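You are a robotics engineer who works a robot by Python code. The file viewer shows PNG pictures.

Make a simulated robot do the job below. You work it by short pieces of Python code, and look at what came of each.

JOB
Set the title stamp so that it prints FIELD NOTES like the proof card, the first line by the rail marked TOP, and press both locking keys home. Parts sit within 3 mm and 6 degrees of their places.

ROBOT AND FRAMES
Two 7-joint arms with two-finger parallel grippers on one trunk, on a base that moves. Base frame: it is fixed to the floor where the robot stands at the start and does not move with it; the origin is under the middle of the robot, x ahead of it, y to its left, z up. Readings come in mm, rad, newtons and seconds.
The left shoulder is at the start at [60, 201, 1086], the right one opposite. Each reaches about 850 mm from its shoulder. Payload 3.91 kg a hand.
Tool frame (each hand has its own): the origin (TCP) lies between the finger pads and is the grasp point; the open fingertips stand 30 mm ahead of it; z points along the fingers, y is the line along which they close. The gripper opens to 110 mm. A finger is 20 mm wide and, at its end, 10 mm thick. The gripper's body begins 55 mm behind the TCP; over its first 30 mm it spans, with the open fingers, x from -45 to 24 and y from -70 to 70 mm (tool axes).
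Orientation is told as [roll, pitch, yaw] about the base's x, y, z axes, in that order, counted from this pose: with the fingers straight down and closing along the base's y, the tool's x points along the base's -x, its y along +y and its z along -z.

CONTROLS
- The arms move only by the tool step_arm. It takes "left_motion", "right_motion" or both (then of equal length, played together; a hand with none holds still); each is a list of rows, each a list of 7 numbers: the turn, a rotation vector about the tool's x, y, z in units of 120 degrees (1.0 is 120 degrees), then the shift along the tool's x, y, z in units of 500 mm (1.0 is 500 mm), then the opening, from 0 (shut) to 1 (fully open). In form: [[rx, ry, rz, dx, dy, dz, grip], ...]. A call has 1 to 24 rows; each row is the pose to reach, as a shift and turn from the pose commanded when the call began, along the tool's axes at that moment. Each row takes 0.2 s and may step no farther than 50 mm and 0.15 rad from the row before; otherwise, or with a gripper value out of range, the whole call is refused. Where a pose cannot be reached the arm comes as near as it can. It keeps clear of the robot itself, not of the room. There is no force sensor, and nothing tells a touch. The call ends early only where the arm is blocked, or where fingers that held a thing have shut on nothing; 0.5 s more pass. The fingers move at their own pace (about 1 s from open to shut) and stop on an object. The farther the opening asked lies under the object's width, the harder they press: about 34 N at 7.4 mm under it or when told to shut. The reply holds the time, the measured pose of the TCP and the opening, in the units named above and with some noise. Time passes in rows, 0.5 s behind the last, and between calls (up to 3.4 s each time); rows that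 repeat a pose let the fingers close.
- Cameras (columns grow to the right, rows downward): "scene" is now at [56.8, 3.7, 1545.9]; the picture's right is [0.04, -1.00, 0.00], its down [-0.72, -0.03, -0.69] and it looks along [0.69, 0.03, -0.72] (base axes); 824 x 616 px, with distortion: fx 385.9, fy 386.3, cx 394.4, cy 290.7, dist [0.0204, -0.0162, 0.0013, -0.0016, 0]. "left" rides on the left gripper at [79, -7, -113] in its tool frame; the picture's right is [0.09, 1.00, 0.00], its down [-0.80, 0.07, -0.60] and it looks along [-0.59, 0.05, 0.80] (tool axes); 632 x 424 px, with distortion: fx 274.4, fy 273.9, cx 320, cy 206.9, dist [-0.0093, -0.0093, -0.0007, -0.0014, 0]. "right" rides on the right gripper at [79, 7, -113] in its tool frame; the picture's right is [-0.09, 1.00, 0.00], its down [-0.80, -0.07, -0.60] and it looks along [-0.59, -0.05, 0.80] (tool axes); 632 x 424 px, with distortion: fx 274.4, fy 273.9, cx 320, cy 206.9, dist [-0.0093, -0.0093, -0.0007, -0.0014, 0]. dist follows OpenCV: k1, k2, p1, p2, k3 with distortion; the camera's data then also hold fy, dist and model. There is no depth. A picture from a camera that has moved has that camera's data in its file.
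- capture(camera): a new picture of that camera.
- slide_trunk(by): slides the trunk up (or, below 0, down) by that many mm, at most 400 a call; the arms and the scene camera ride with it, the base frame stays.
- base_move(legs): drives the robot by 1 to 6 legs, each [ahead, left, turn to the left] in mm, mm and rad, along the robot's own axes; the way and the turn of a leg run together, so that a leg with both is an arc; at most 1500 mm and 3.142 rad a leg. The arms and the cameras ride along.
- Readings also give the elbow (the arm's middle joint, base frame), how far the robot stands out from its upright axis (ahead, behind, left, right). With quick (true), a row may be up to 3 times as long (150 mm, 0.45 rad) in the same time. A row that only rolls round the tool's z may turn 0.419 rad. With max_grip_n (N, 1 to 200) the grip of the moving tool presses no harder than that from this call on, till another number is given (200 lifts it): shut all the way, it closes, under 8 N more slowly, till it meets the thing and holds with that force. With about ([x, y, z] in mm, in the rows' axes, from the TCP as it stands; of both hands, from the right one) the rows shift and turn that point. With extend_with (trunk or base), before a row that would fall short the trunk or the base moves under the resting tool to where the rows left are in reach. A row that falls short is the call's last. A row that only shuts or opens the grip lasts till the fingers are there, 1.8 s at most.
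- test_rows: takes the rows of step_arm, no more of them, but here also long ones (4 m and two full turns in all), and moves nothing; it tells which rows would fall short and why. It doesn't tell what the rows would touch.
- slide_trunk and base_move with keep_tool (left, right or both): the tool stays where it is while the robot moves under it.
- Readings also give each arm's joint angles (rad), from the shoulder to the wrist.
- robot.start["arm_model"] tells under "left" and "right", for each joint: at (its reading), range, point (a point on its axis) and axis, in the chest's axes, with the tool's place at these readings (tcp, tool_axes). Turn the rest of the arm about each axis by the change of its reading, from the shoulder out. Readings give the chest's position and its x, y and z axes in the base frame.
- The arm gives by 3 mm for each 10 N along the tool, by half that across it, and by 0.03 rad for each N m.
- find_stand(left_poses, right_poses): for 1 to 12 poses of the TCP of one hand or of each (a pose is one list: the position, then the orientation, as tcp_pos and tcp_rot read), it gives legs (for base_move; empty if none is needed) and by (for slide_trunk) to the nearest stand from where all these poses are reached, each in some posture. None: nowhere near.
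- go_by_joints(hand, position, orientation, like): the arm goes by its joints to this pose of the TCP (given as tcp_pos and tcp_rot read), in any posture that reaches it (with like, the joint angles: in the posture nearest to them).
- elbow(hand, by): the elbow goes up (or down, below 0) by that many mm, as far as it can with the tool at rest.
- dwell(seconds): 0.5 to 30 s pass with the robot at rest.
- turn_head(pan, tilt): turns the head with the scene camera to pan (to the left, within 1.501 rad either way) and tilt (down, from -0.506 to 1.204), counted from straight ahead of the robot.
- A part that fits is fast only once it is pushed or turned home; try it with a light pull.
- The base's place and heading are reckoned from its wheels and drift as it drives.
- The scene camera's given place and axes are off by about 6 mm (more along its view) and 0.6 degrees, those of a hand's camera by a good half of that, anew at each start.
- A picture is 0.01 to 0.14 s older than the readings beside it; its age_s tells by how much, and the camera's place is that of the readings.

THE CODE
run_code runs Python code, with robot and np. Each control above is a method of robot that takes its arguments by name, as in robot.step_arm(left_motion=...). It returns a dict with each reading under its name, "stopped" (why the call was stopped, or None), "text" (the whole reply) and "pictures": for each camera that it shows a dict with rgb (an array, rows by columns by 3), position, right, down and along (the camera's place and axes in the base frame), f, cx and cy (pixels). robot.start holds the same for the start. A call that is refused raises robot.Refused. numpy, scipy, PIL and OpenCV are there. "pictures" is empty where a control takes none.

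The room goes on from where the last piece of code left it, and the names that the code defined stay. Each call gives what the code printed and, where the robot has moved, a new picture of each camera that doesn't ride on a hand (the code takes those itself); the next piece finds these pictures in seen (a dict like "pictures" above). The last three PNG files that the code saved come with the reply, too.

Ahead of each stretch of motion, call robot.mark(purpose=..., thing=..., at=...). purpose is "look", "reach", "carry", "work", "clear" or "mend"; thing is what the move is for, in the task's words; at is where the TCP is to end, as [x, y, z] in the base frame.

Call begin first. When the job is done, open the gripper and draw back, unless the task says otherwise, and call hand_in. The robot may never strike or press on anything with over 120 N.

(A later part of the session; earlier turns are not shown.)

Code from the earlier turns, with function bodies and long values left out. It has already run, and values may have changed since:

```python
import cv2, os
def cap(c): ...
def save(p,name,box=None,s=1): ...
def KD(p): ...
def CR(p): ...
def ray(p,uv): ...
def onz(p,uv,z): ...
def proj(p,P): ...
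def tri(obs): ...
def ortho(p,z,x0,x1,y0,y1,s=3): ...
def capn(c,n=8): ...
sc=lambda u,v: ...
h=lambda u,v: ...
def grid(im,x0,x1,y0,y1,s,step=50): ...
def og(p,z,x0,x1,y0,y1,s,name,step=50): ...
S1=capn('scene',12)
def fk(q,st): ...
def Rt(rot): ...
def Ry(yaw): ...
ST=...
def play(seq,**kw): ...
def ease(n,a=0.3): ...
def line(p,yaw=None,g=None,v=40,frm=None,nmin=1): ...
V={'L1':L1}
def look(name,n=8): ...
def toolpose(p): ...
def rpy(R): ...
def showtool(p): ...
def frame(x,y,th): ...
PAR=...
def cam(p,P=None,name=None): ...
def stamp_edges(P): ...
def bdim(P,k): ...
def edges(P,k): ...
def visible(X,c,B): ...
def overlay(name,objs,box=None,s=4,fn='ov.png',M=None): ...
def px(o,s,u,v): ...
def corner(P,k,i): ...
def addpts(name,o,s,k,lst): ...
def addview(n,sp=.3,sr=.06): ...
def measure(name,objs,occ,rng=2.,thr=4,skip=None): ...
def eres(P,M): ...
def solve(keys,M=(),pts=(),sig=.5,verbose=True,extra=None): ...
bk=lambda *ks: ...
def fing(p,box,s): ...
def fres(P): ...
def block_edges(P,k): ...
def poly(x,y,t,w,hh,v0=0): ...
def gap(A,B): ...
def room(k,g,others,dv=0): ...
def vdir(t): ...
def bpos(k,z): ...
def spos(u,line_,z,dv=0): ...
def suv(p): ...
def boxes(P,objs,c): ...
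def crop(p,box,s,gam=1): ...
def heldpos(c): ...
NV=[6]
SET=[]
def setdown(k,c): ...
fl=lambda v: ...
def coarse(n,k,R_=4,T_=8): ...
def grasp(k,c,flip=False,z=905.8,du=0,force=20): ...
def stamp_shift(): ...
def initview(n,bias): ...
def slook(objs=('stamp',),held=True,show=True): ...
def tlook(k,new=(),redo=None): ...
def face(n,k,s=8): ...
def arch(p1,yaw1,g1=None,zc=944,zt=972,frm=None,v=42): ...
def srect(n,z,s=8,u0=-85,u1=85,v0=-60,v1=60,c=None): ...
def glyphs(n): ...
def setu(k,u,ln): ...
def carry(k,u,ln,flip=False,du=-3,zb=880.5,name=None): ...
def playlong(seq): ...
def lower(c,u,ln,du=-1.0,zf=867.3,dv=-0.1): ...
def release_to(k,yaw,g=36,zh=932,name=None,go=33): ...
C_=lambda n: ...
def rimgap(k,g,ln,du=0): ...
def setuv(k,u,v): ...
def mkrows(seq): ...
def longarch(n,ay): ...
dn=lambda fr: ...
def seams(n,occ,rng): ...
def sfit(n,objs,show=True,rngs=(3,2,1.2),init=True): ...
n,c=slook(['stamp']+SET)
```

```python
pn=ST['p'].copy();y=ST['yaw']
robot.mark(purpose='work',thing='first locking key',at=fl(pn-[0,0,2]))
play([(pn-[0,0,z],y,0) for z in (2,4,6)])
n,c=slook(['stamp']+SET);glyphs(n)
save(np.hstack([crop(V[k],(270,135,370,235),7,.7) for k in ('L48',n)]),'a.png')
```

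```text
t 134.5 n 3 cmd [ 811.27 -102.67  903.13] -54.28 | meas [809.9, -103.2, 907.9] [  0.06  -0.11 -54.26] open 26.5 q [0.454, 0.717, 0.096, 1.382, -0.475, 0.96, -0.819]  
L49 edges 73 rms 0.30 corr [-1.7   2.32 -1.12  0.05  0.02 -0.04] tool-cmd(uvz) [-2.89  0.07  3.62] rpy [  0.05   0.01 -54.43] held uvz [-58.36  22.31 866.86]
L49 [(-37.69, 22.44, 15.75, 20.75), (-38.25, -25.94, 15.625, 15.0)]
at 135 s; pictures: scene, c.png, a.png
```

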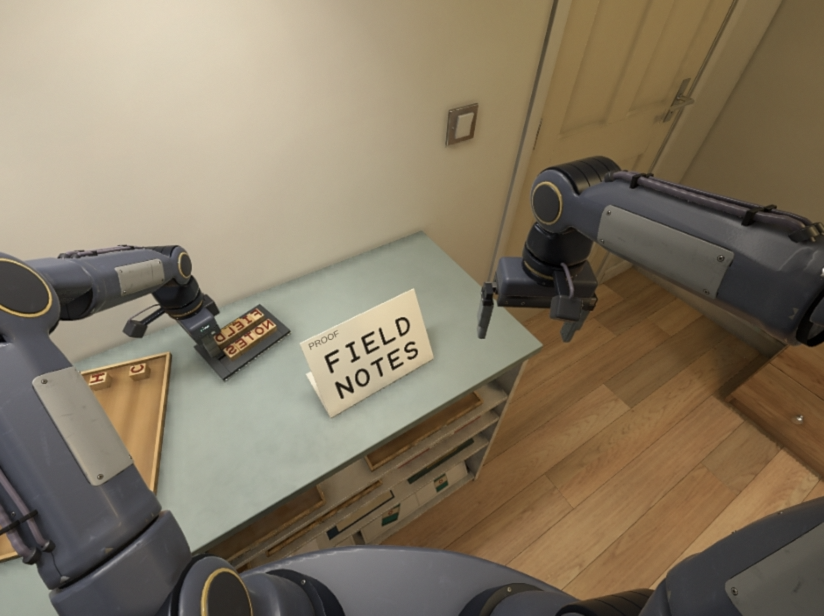

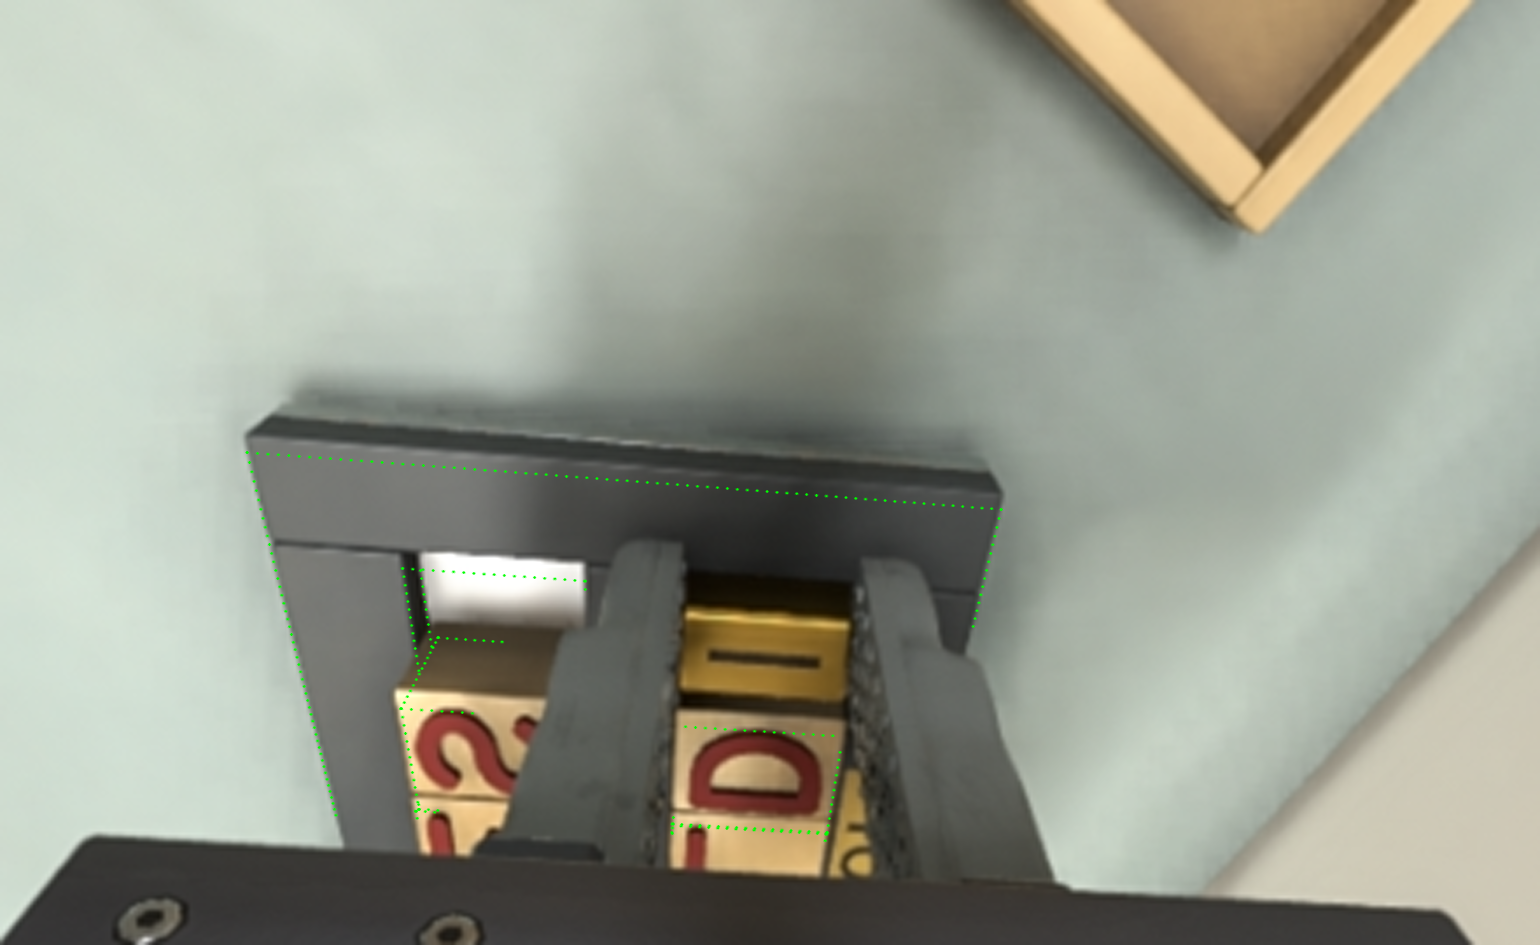

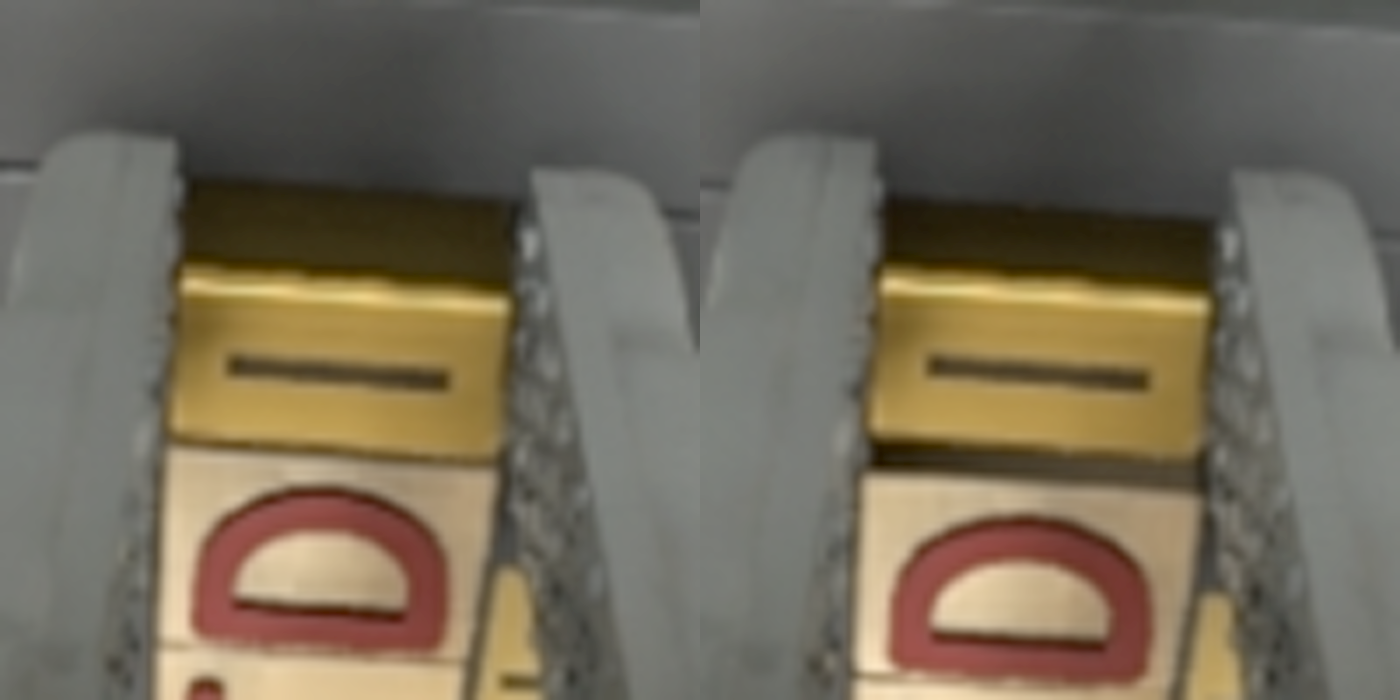

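```python
def refit(n,guess):
    t,R=toolpose(V[n])
    for i in range(3): PAR[n+'_%d'%i]=float(guess[i]-t[i]);PAR[n+'_%d'%(i+3)]=0.
    return sfit(n,['stamp']+SET,init=False)
REF=['Fs','Is','E2s','Ls','Ds','Ss','E1s']
g48=C_('L48')['tp'].copy()
refit('L48',g48)
n,c=refit('L49',g48-[0,0,3.7]);glyphs(n)
```

```text
L48 edges 155 rms 0.38 corr [-0.84 -0.04 -1.26  0.05  0.05 -0.06] tool-cmd(uvz) [-0.35  0.05  2.22] rpy [  0.11  -0.07 -54.3 ] held uvz [-55.76  22.35 871.47]
L49 edges 144 rms 0.38 corr [ 0.13 -0.08 -1.12  0.01  0.09  0.02] tool-cmd(uvz) [0.14 0.16 3.62] rpy [ -0.03   0.01 -54.36] held uvz [-55.34  22.35 866.86]
L49 [(-34.62, 22.56, 15.625, 20.75), (-35.12, -25.81, 15.625, 15.0)]
at 135 s; pictures: c.png
```

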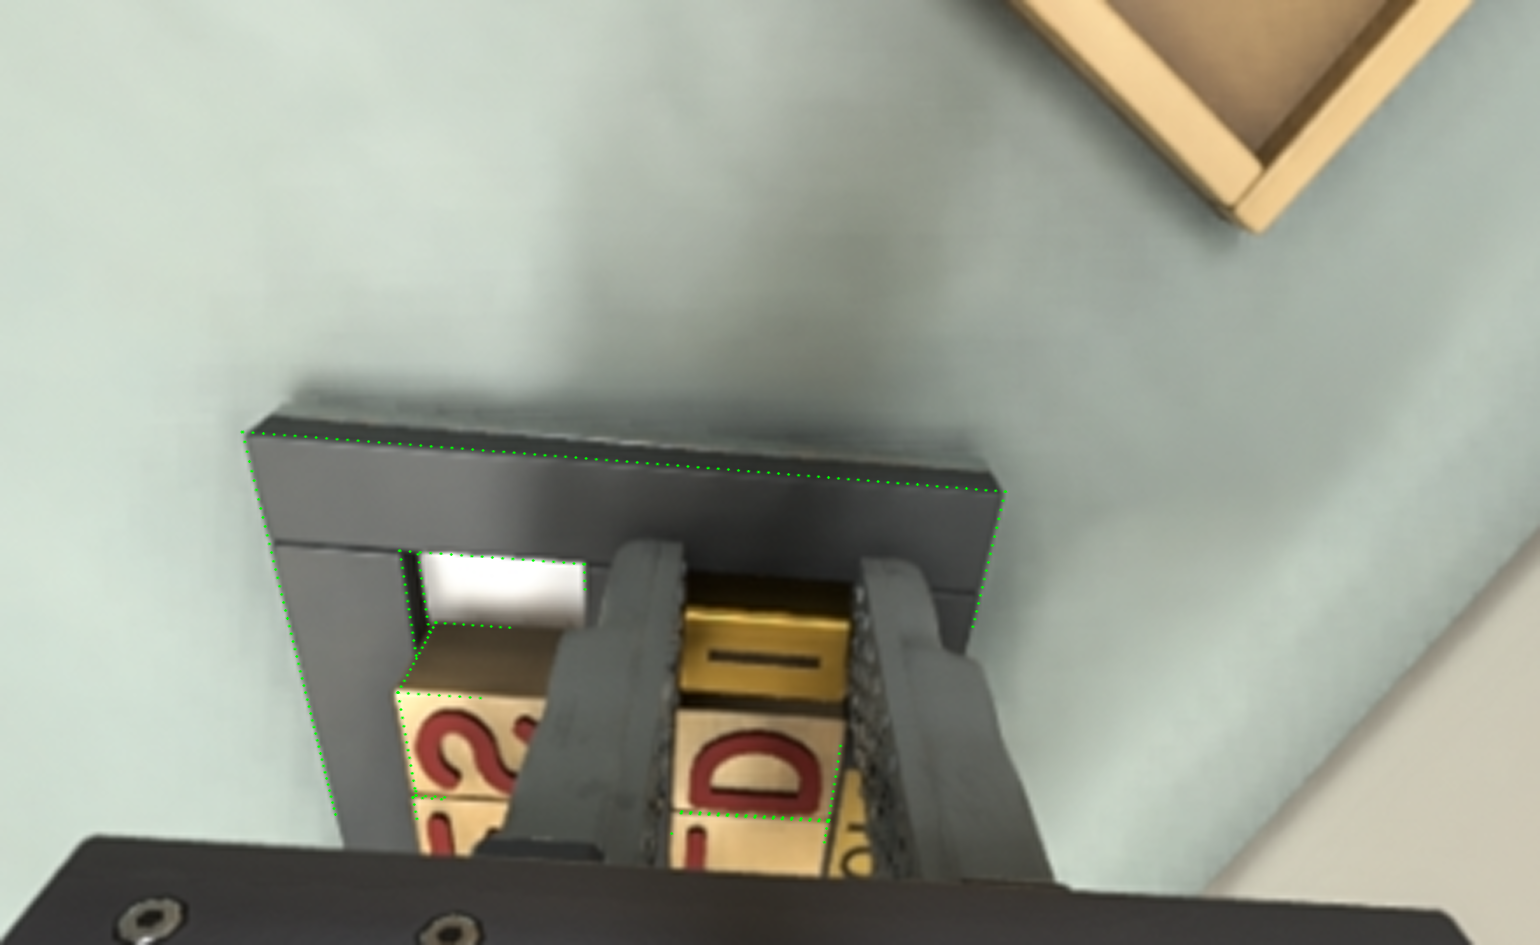

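```python
play([(np.r_[pn[:2],z],y,0) for z in (901.3,900)])
pA=look('LA',6)
play([(np.r_[pn[:2],z],y,0) for z in (906,910.3)])
pB=look('LB',6)
g49=C_('L49')['tp'].copy()
for k in ('LA','LB'):
    V[k]['held']=True;addview(k,.9,.1);refit(k,g49)
def shift(a,b,box):
    A=cv2.cvtColor(V[a]['rgb'],cv2.COLOR_RGB2GRAY).astype(np.float32)[box[1]:box[3],box[0]:box[2]];B=cv2.cvtColor(V[b]['rgb'],cv2.COLOR_RGB2GRAY).astype(np.float32)[box[1]:box[3],box[0]:box[2]]
    return cv2.findTransformECC(A,B,np.eye(2,3,dtype=np.float32),cv2.MOTION_TRANSLATION,(3,100,1e-6),None,3)[1][:,2]
for k in ('L48','LA','LB'): print(k,'key',shift('L49',k,(298,170,340,196)),'D',shift('L49',k,(294,206,338,240)),'tray',shift('L49',k,(410,10,510,75)))
save(np.hstack([crop(V[k],(280,145,360,235),6,.7) for k in ('L49','LA','LB')]),'a.png')
```

```text
t 135.1 n 2 cmd [ 811.27 -102.67  900.  ] -54.28 | meas [809.9, -103.3, 907.8] [  0.17  -0.11 -54.26] open 26.5 q [0.452, 0.717, 0.094, 1.382, -0.476, 0.958, -0.817]  
t 135.7 n 2 cmd [ 811.27 -102.67  910.3 ] -54.28 | meas [810.0, -103.3, 907.9] [  0.     0.23 -54.37] open 26.5 q [0.45, 0.712, 0.093, 1.388, -0.476, 0.962, -0.815]  
LA edges 145 rms 0.37 corr [ 0.56 -0.67 -0.45  0.02  0.07 -0.  ] tool-cmd(uvz) [0.13 0.13 6.69] rpy [  0.05   0.03 -54.32] held uvz [-55.35  22.38 866.8 ]
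LB edges 144 rms 0.40 corr [ 0.3  -1.01 -1.34  0.02  0.07 -0.02] tool-cmd(uvz) [ 0.14  0.17 -3.52] rpy [ -0.07   0.12 -54.25] held uvz [-55.4   22.35 866.89]
L48 key [ 0.14 -0.06] D [ 0.23 -4.35] tray [-4.52 -0.08]
LA key [0.04 0.  ] D [0.08 0.04] tray [-0.01  0.03]
LB key [ 0.01 -0.01] D [-0.   -0.07] tray [-0.02  0.07]
at 136 s; pictures: scene, c.png, a.png
```

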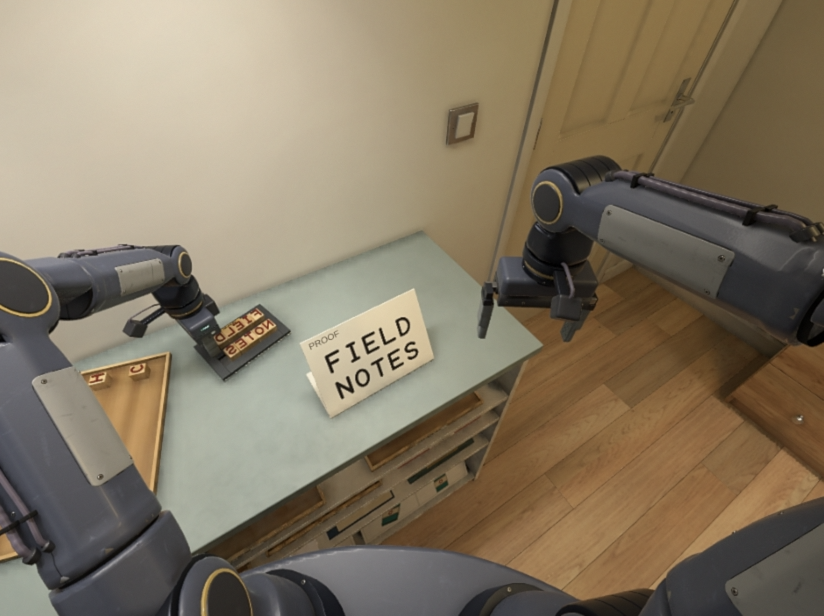

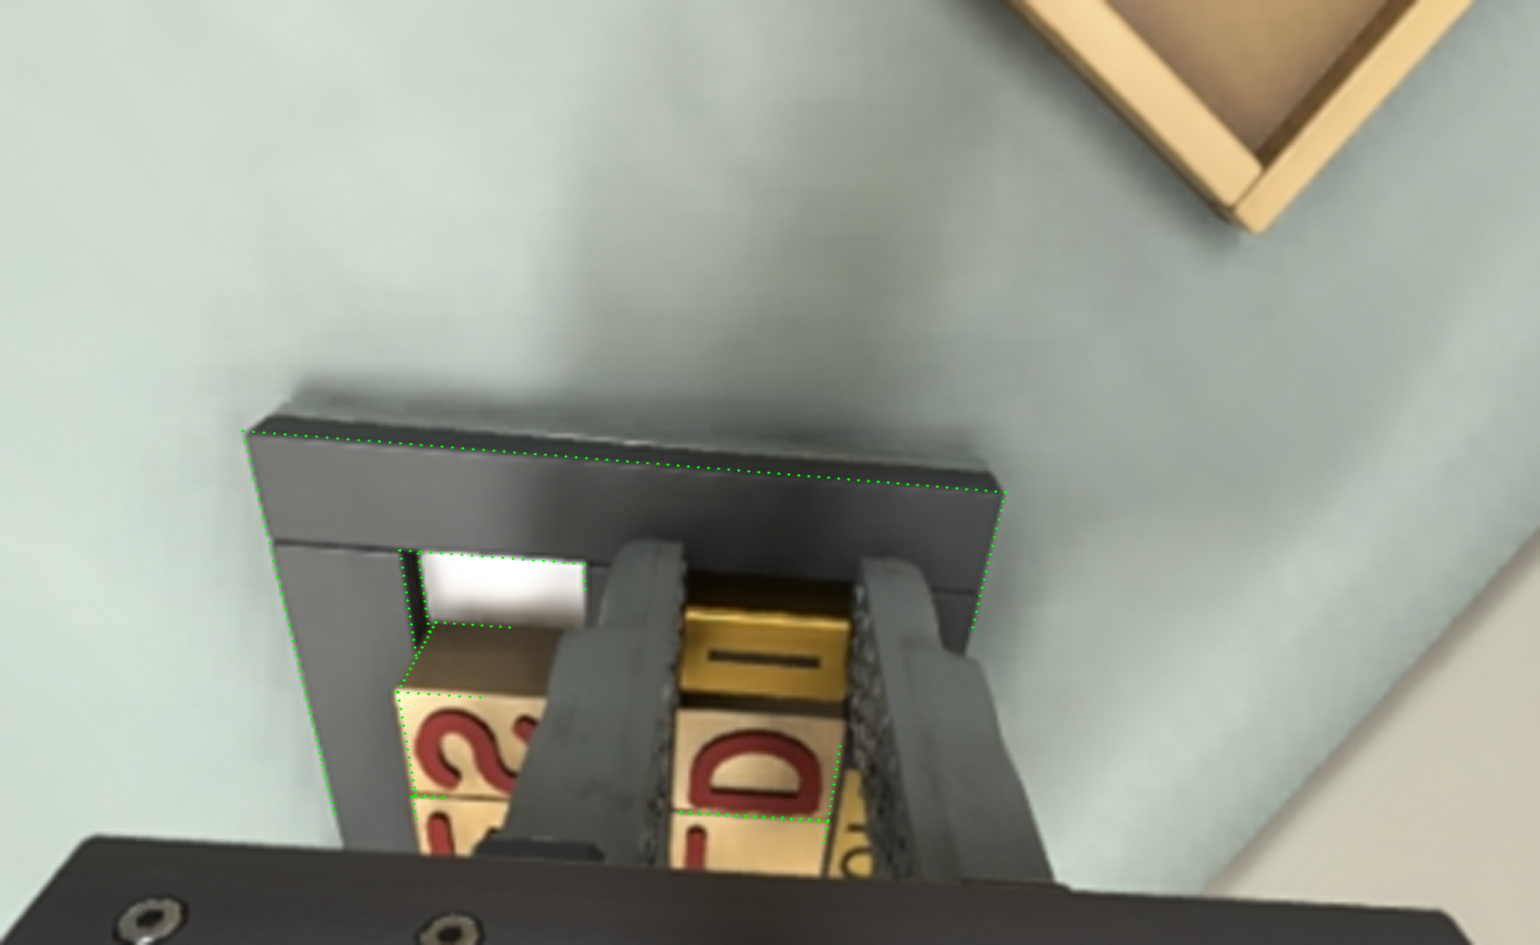

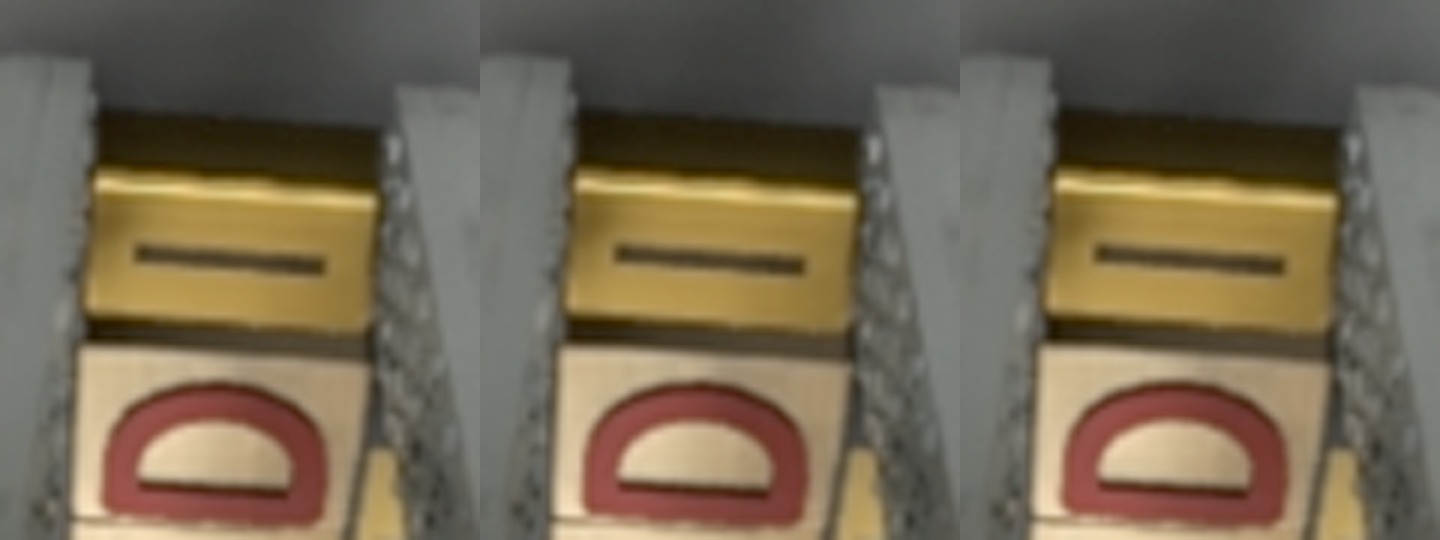

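```python
c=C_('LB');setdown('K1',c)
tr=robot.test_rows(left_motion=mkrows(arch(bpos('K2',905),PAR['K2t']-90)))['text'];print(tr);assert 'every row' in tr
release_to('K2',PAR['K2t']-90,37,name='second locking key',go=34)
n,c=tlook('K2')
```

```text
every row is in reach
t 137.4 n 3 cmd [ 811.27 -102.67  944.  ] -54.28 | meas [808.3, -104.3, 944.5] [  0.     0.23 -54.37] open 33.8 q [0.433, 0.651, 0.103, 1.375, -0.459, 1.037, -0.826]  
t 140.5 n 13 cmd [672.76 187.61 932.  ] -111.6 | meas [672.0, 188.8, 931.5] [   0.06   -0.11 -111.61] open 37.1 q [1.189, 0.565, 0.253, 1.285, -0.374, 1.035, -2.538]  
L50 P:85:0.28 H:67:0.26 K2:58:0.62 Z:22:0.25 corr [ 0.92 -0.1  -0.35 -0.05 -0.08 -0.12] tool-cmd [ 1.01  0.5  -1.61] rpy [   0.14   -0.25 -111.73]
{'K2': array([672.56, 188.42, -22.27])} room [(47.9, 'U'), (19.4, 'U')]
at 140 s; pictures: scene, c.png
```

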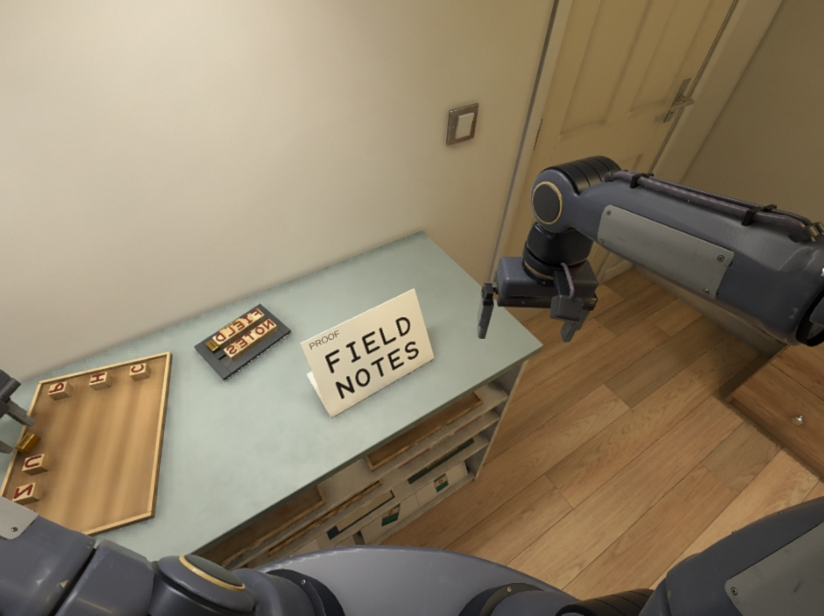

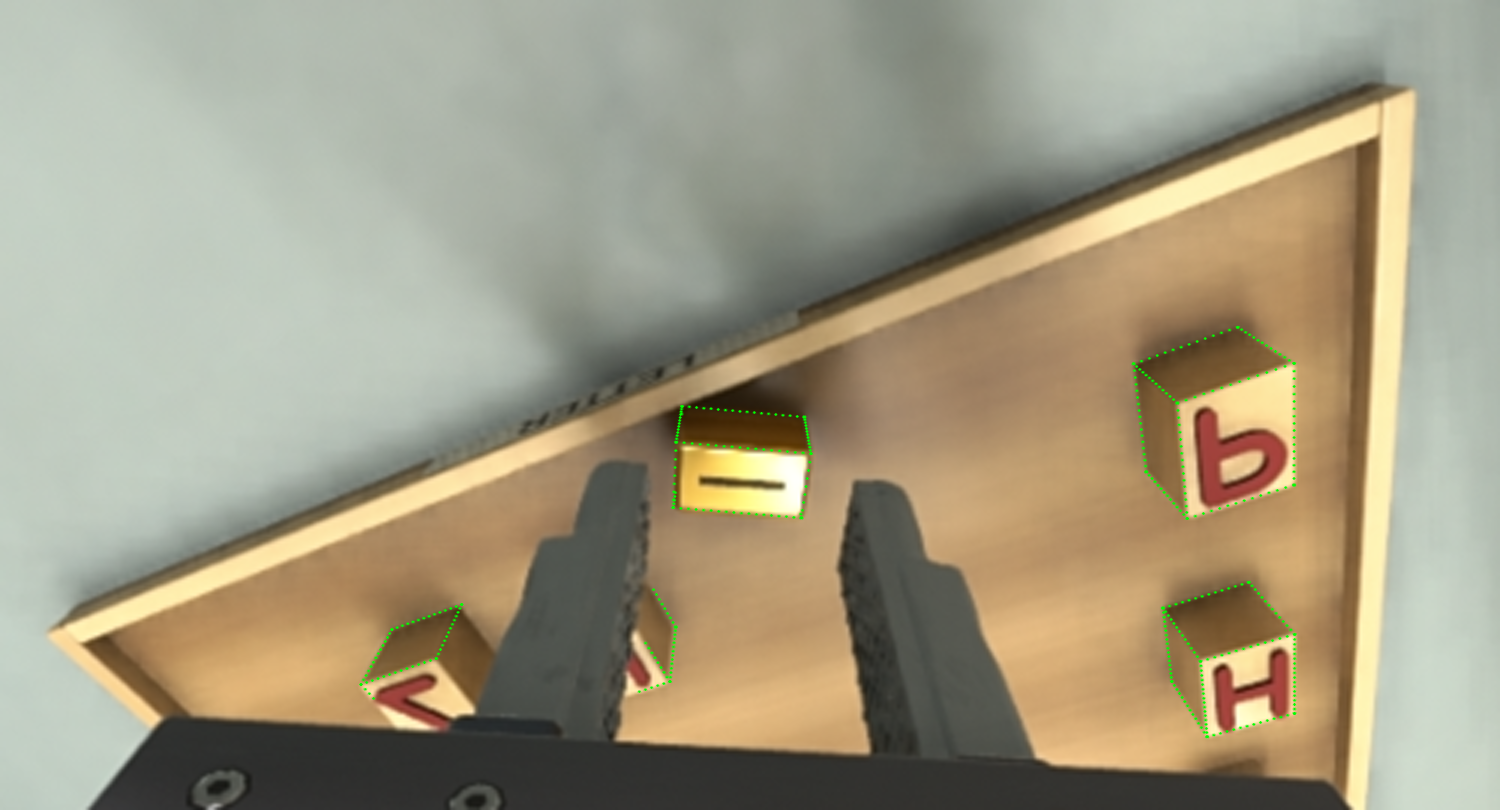

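```python
grasp('K2',c,z=907.2,du=-3.3,force=34)
BIAS=np.array([0.0,-0.3,-1.5])
n,c=carry('K2',-55.3,2,du=-1.8,zb=880.3,name='second locking key');glyphs(n)
```

```text
t 142.0 n 4 cmd [673.1  191.12 908.01] -112.27 | meas [672.7, 192.5, 908.8] [   0.     -0.29 -112.36] open 27.1 q [1.215, 0.618, 0.281, 1.276, -0.41, 1.002, -2.536]  
L51 P:95:0.33 H:51:0.34 K2:45:0.65 held [-2.87 -0.14 42.1 ] rpy [   0.05   -0.3  -112.44]
stamp shift [0 0] 0.64
t 145.7 n 16 cmd [ 775.35 -128.65  923.9 ] -54.28 | meas [772.9, -128.3, 923.9] [  0.17  -0.23 -54.6 ] open 27.1 q [0.417, 0.606, 0.108, 1.573, -0.504, 0.904, -0.724]  
L52 edges 134 rms 0.38 corr [ 0.66  0.75 -1.79  0.06  0.    0.04] tool-cmd(uvz) [-0.79 -1.21 -1.24] rpy [  0.24  -0.19 -54.64] held uvz [-57.75 -23.17 880.57]
L52 [(-34.62, 26.69, 16.125, 13.5), (-12.31, -22.5, 15.25, 20.625), (-34.88, -22.25, 13.875, 20.625)]
at 146 s; pictures: scene, c.png
```

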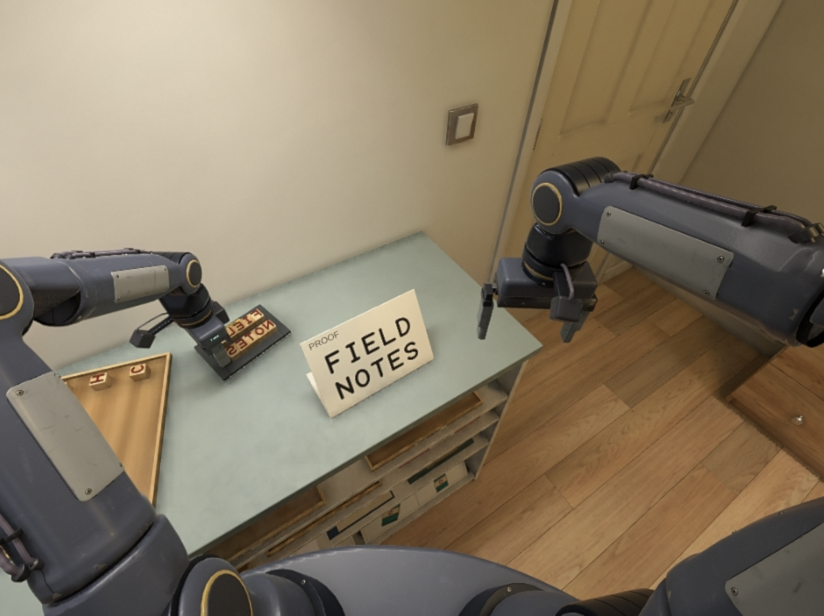

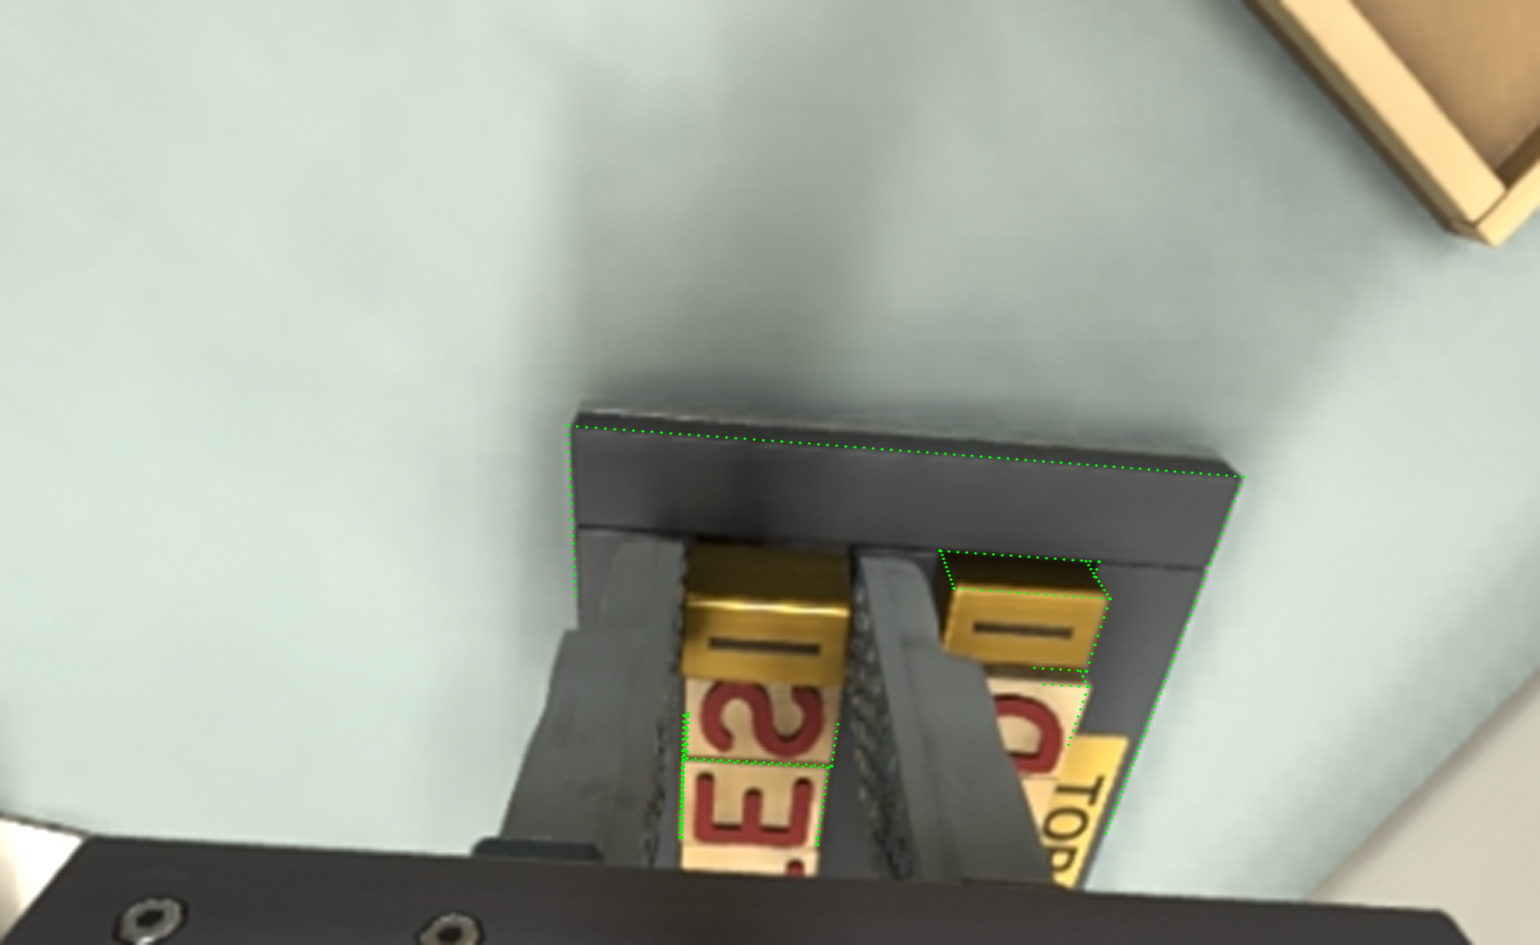

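```python
g0=c['tp'].copy();p0=ST['p'].copy()
play(lower(c,-55.2,2,du=0,dv=0,zf=868))
NV[0]+=1;n='L%d'%NV[0];p=look(n,6);p['held']=True;addview(n,.9,.1)
gs=g0+ST['p']-p0;gs[2]=(toolpose(p)[0][2]+ST['r']['left_tcp_pos'][2])/2-.8
n,c=refit(n,gs);glyphs(n)
```

```text
t 146.8 n 4 cmd [ 777.45 -130.28  911.34] -54.28 | meas [776.5, -130.4, 914.5] [  0.    -0.23 -54.2 ] open 27.1 q [0.415, 0.634, 0.103, 1.562, -0.508, 0.89, -0.712]  
L53 edges 137 rms 0.39 corr [ 0.25 -0.15 -0.28  0.06 -0.    0.01] tool-cmd(uvz) [-0.1  -0.84  2.26] rpy [  0.15  -0.21 -54.15] held uvz [-54.49 -22.08 871.51]
L53 [(-34.62, 26.44, 15.875, 14.25), (-11.88, -22.5, 16.125, 20.875), (-34.62, -22.31, 15.125, 20.5)]
at 147 s; pictures: scene, c.png
```

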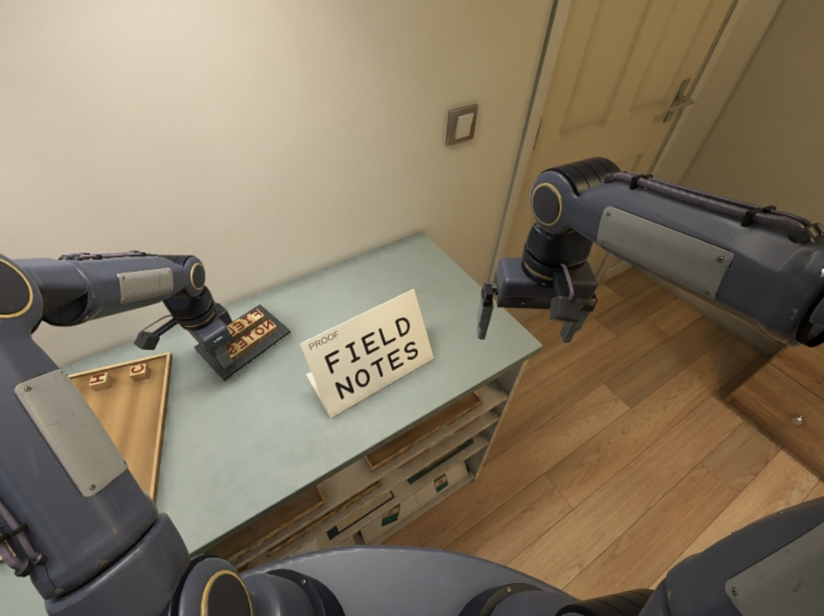

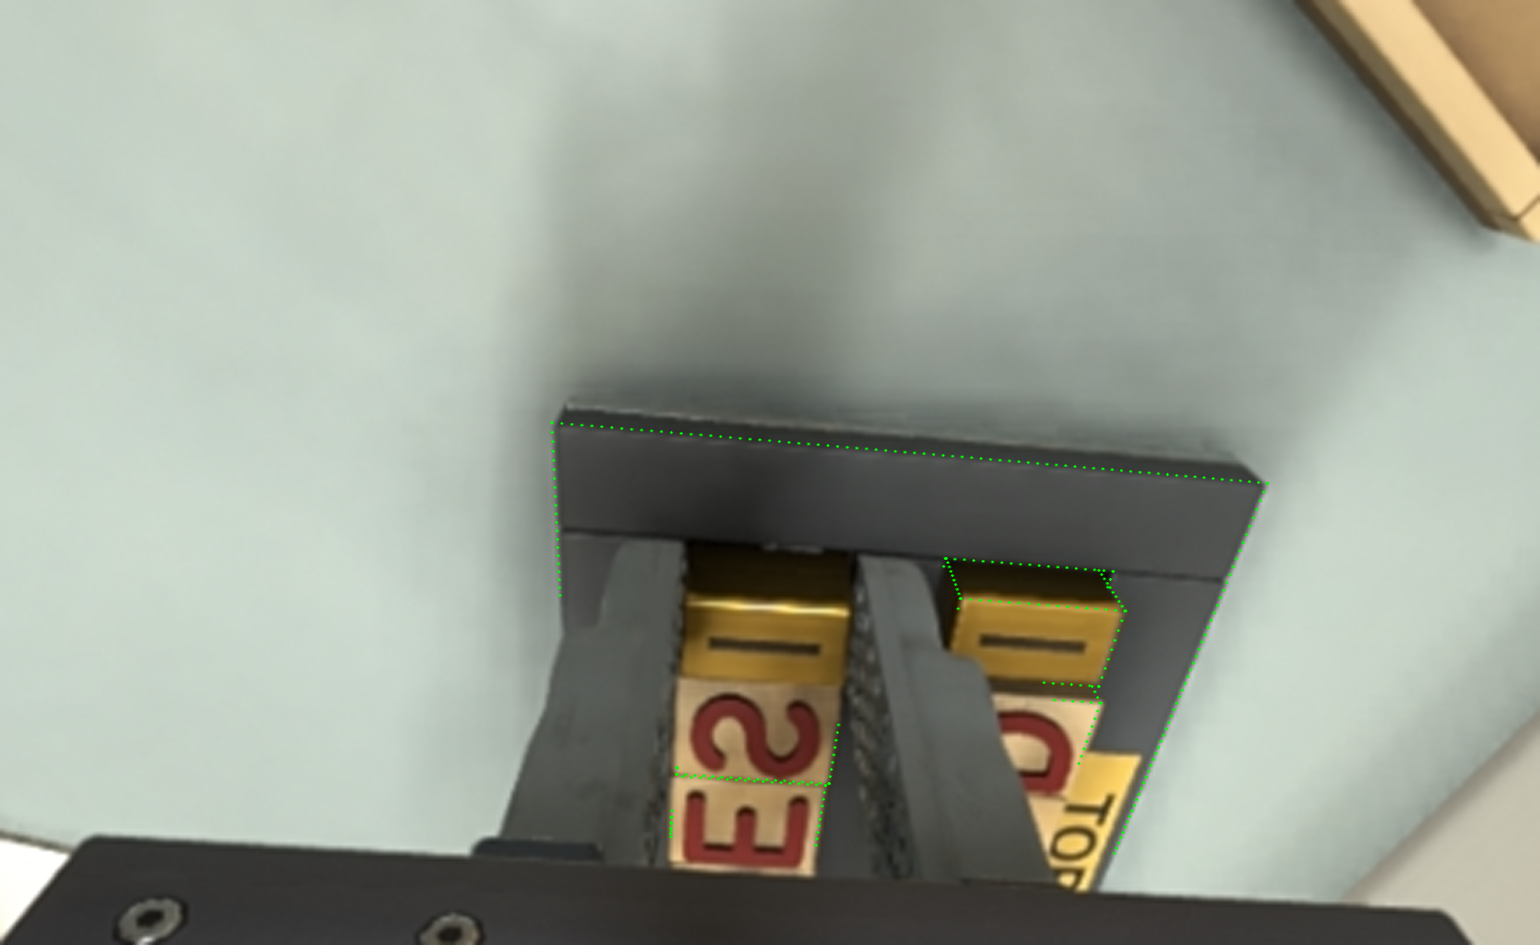

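```python
pn=ST['p'].copy()-0.4*vdir(PAR['sth']-90);y=ST['yaw'];g53=c['tp'].copy()
robot.mark(purpose='work',thing='second locking key',at=fl(np.r_[pn[:2],909]))
play([(np.r_[pn[:2],z],y,0) for z in (909,906.6,904.2,902.2)])
p=look('LC',6);p['held']=True;addview('LC',.9,.1)
n,c=refit('LC',g53-[0,0,4.5]);glyphs(n)
```

```text
t 147.8 n 4 cmd [ 777.22 -129.95  902.2 ] -54.28 | meas [776.6, -131.6, 910.0] [  0.06  -0.34 -54.2 ] open 27.1 q [0.417, 0.644, 0.099, 1.562, -0.511, 0.876, -0.71]  
LC edges 122 rms 0.39 corr [0.25 0.38 0.56 0.01 0.02 0.05] tool-cmd(uvz) [ 0.35 -0.85  6.73] rpy [  0.16  -0.31 -54.05] held uvz [-54.37 -22.09 866.84]
LC [(-34.12, 26.38, 16.375, 14.375), (-34.31, -22.38, 15.0, 20.625)]
at 148 s; pictures: scene, c.png
```

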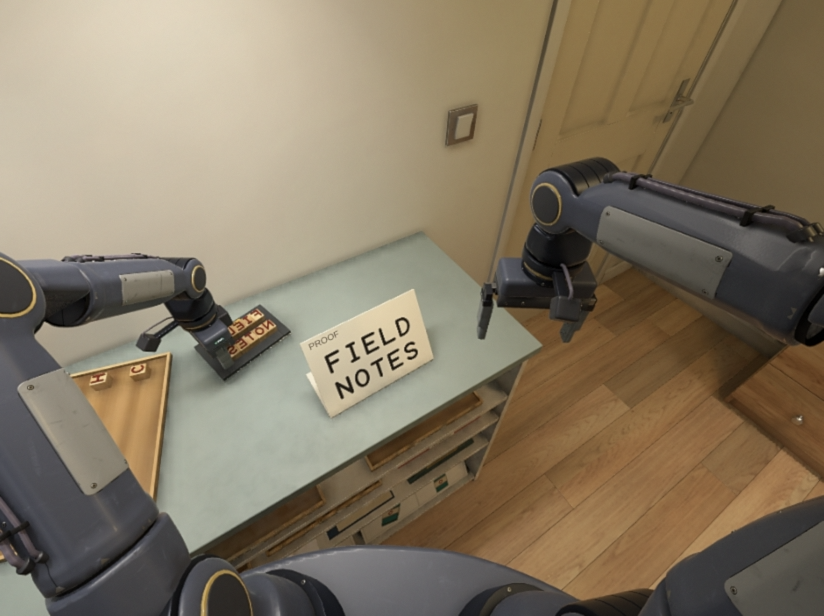

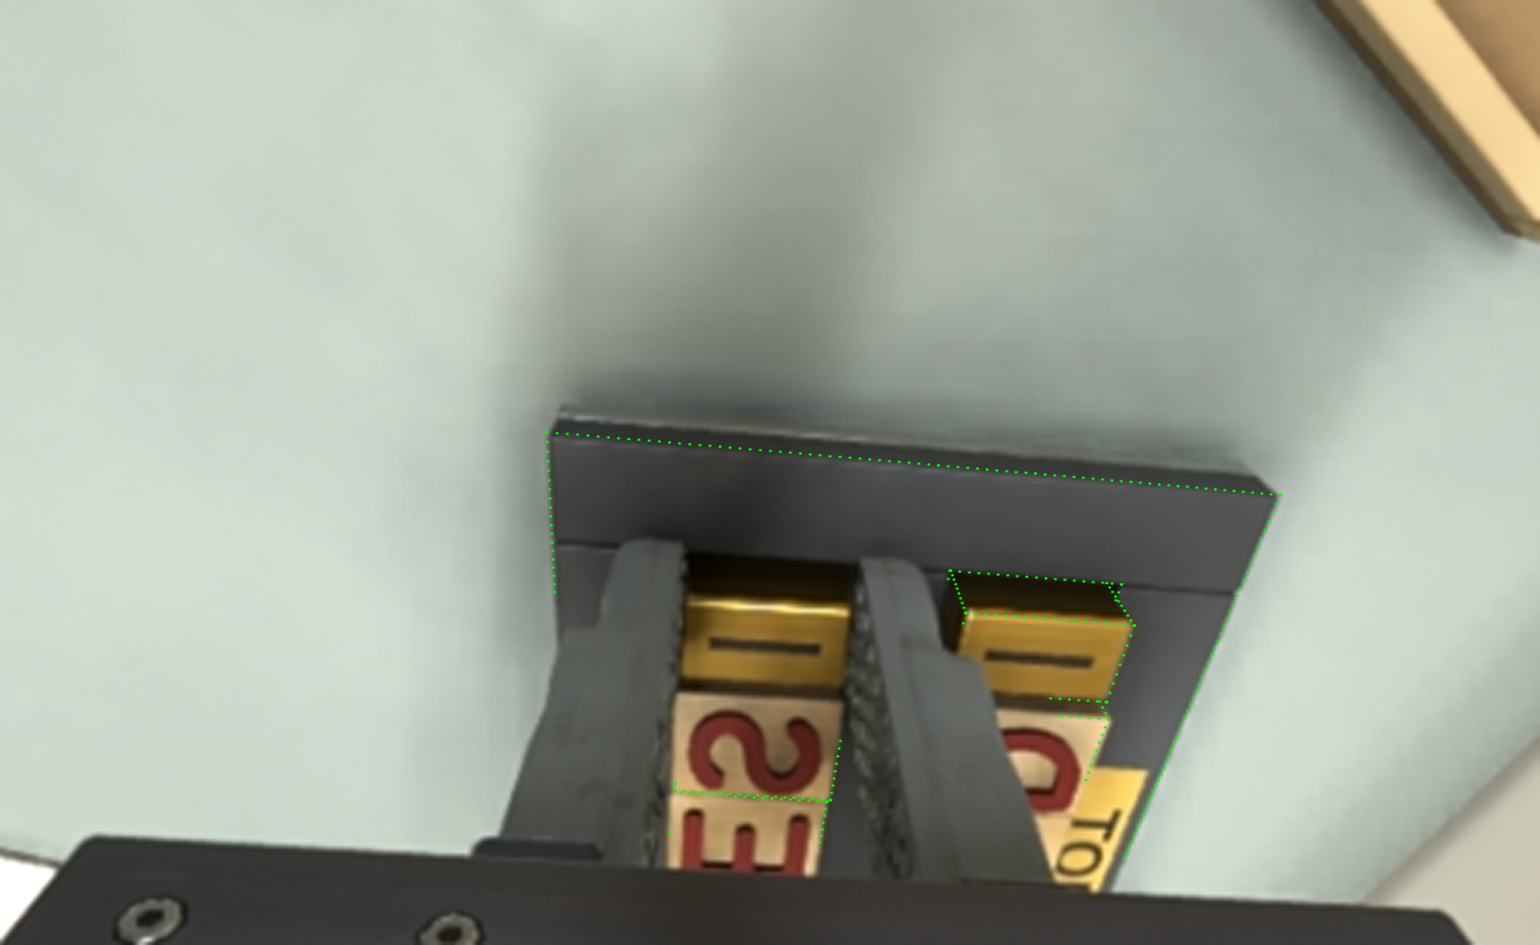

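```python
gC=c['tp'].copy()
play([(np.r_[pn[:2],z],y,0) for z in (908,912.4)])
p=look('LD',6);p['held']=True;addview('LD',.9,.1)
n,c=refit('LD',gC)
print('key',shift('LC','LD',(298,168,340,192)),'S',shift('LC','LD',(294,202,338,240)),'key1',shift('LC','LD',(380,168,425,205)))
```

```text
t 148.4 n 2 cmd [ 777.22 -129.95  912.4 ] -54.28 | meas [776.6, -131.6, 910.2] [ -0.11  -0.23 -54.2 ] open 27.1 q [0.415, 0.637, 0.099, 1.567, -0.51, 0.88, -0.71]  
LD edges 123 rms 0.40 corr [ 0.01  0.99 -0.52  0.02  0.02  0.03] tool-cmd(uvz) [ 0.4  -0.82 -3.38] rpy [  0.03  -0.21 -54.07] held uvz [-54.4  -22.15 866.93]
key [ 0.27 -0.  ] S [ 0.07 -0.15] key1 [0.09 0.  ]
at 148 s; pictures: scene, c.png
```

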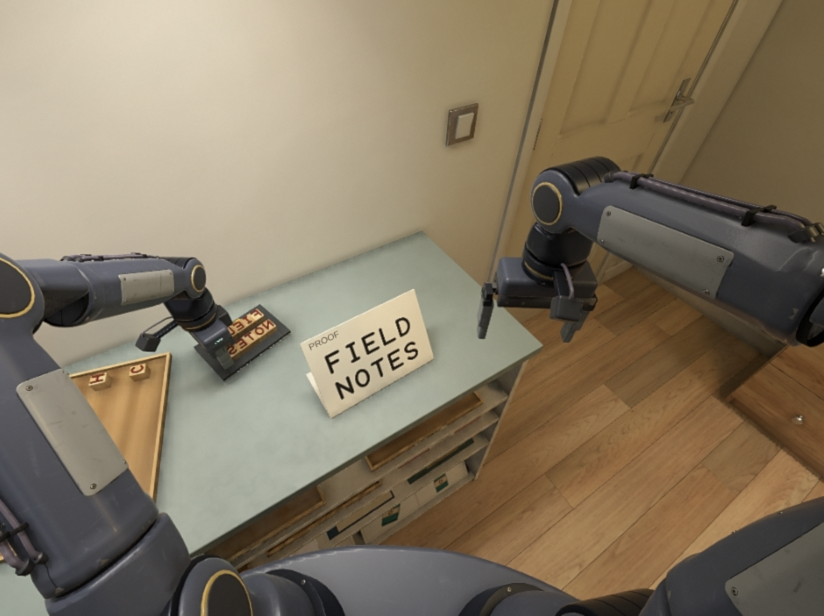

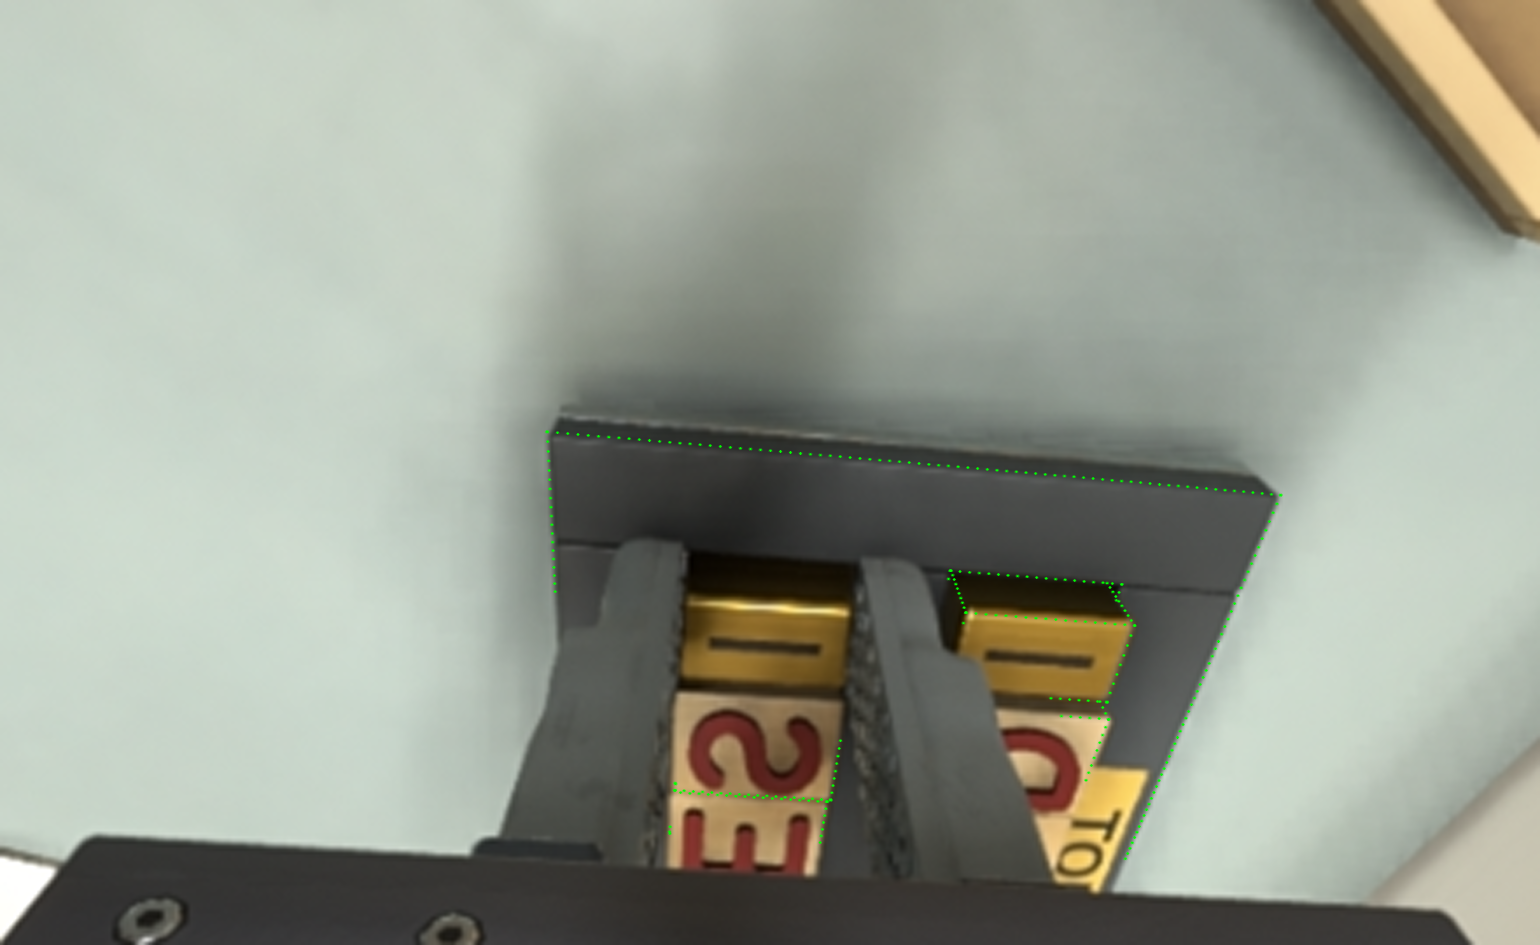

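```python
setdown('K2',c)
p0=ST['p'].copy();tg=spos(-55,2,1035,dv=20)
robot.mark(purpose='clear',thing='title stamp',at=fl(tg))
seq=[(p0,y,33),(np.r_[p0[:2],922],y,33),(np.r_[p0[:2],944],y,33)]+[(np.r_[p0[:2]+(tg-p0)[:2]*f,944+(tg[2]-944)*f],y,110) for f in (.33,.66,.9,1)]
play(seq)
p=look('LE',10);addview('LE',.9,.1);REF=[]
n,c=sfit('LE',['stamp']+SET)
for rng in (2,1.2):
    M=measure('LE',SET,['stamp']+SET,rng,skip=lambda k,e:e>3);solve(bk(*SET),M,verbose=False)
for k in SET: print(k,suv(bpos(k,0))[:2],round(PAR[k+'t']-PAR['sth'],1))
glyphs('LE')
im=srect('LE',890,5,-95,95,-70,70);save(np.vstack([im,im[:,::-1]]),'a.png')
S3=capn('scene',8)
save(np.vstack([ortho(q,887.6,470,930,-620,230,1.5) for q in (S1,S3)]),'b.png')
```

```text
t 150.5 n 7 cmd [ 794.27 -121.16 1035.  ] -54.28 | meas [793.8, -121.8, 1034.5] [ -0.06  -0.11 -54.14] open 109.7 q [0.389, 0.494, 0.175, 1.365, -0.449, 1.23, -0.791]  
LE edges 249 rms 0.37 corr [ 0.04  1.07 -0.82 -0.15 -0.13 -0.05] tool-cmd(uvz) [-0.42  1.02 -0.23] rpy [  0.03  -0.34 -54.25] held uvz [-52.3   -1.33 992.68]
Fs [53.18 23.12] -0.2
Is [31.6  23.05] 0.2
E2s [ 7.36 22.31] 0.2
Ls [-13.96  22.53] 6.5
Ds [-35.63  22.86] 0.1
Ns [ 53.45 -22.14] 0.8
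Os [ 30.26 -22.75] 3.2
Ts [  7.21 -22.01] 1.6
E1s [-12.92 -22.66] 0.4
Ss [-34.95 -22.68] 0.5
K1s [-55.72  21.93] -0.0
K2s [-54.44 -21.47] 0.1
LE [(58.56, -22.31, 8.5, 17.25), (-9.0, -22.69, 8.375, 19.5), (-34.75, -22.5, 13.875, 19.875)]
at 151 s; pictures: scene, c.png, a.png, b.png
```

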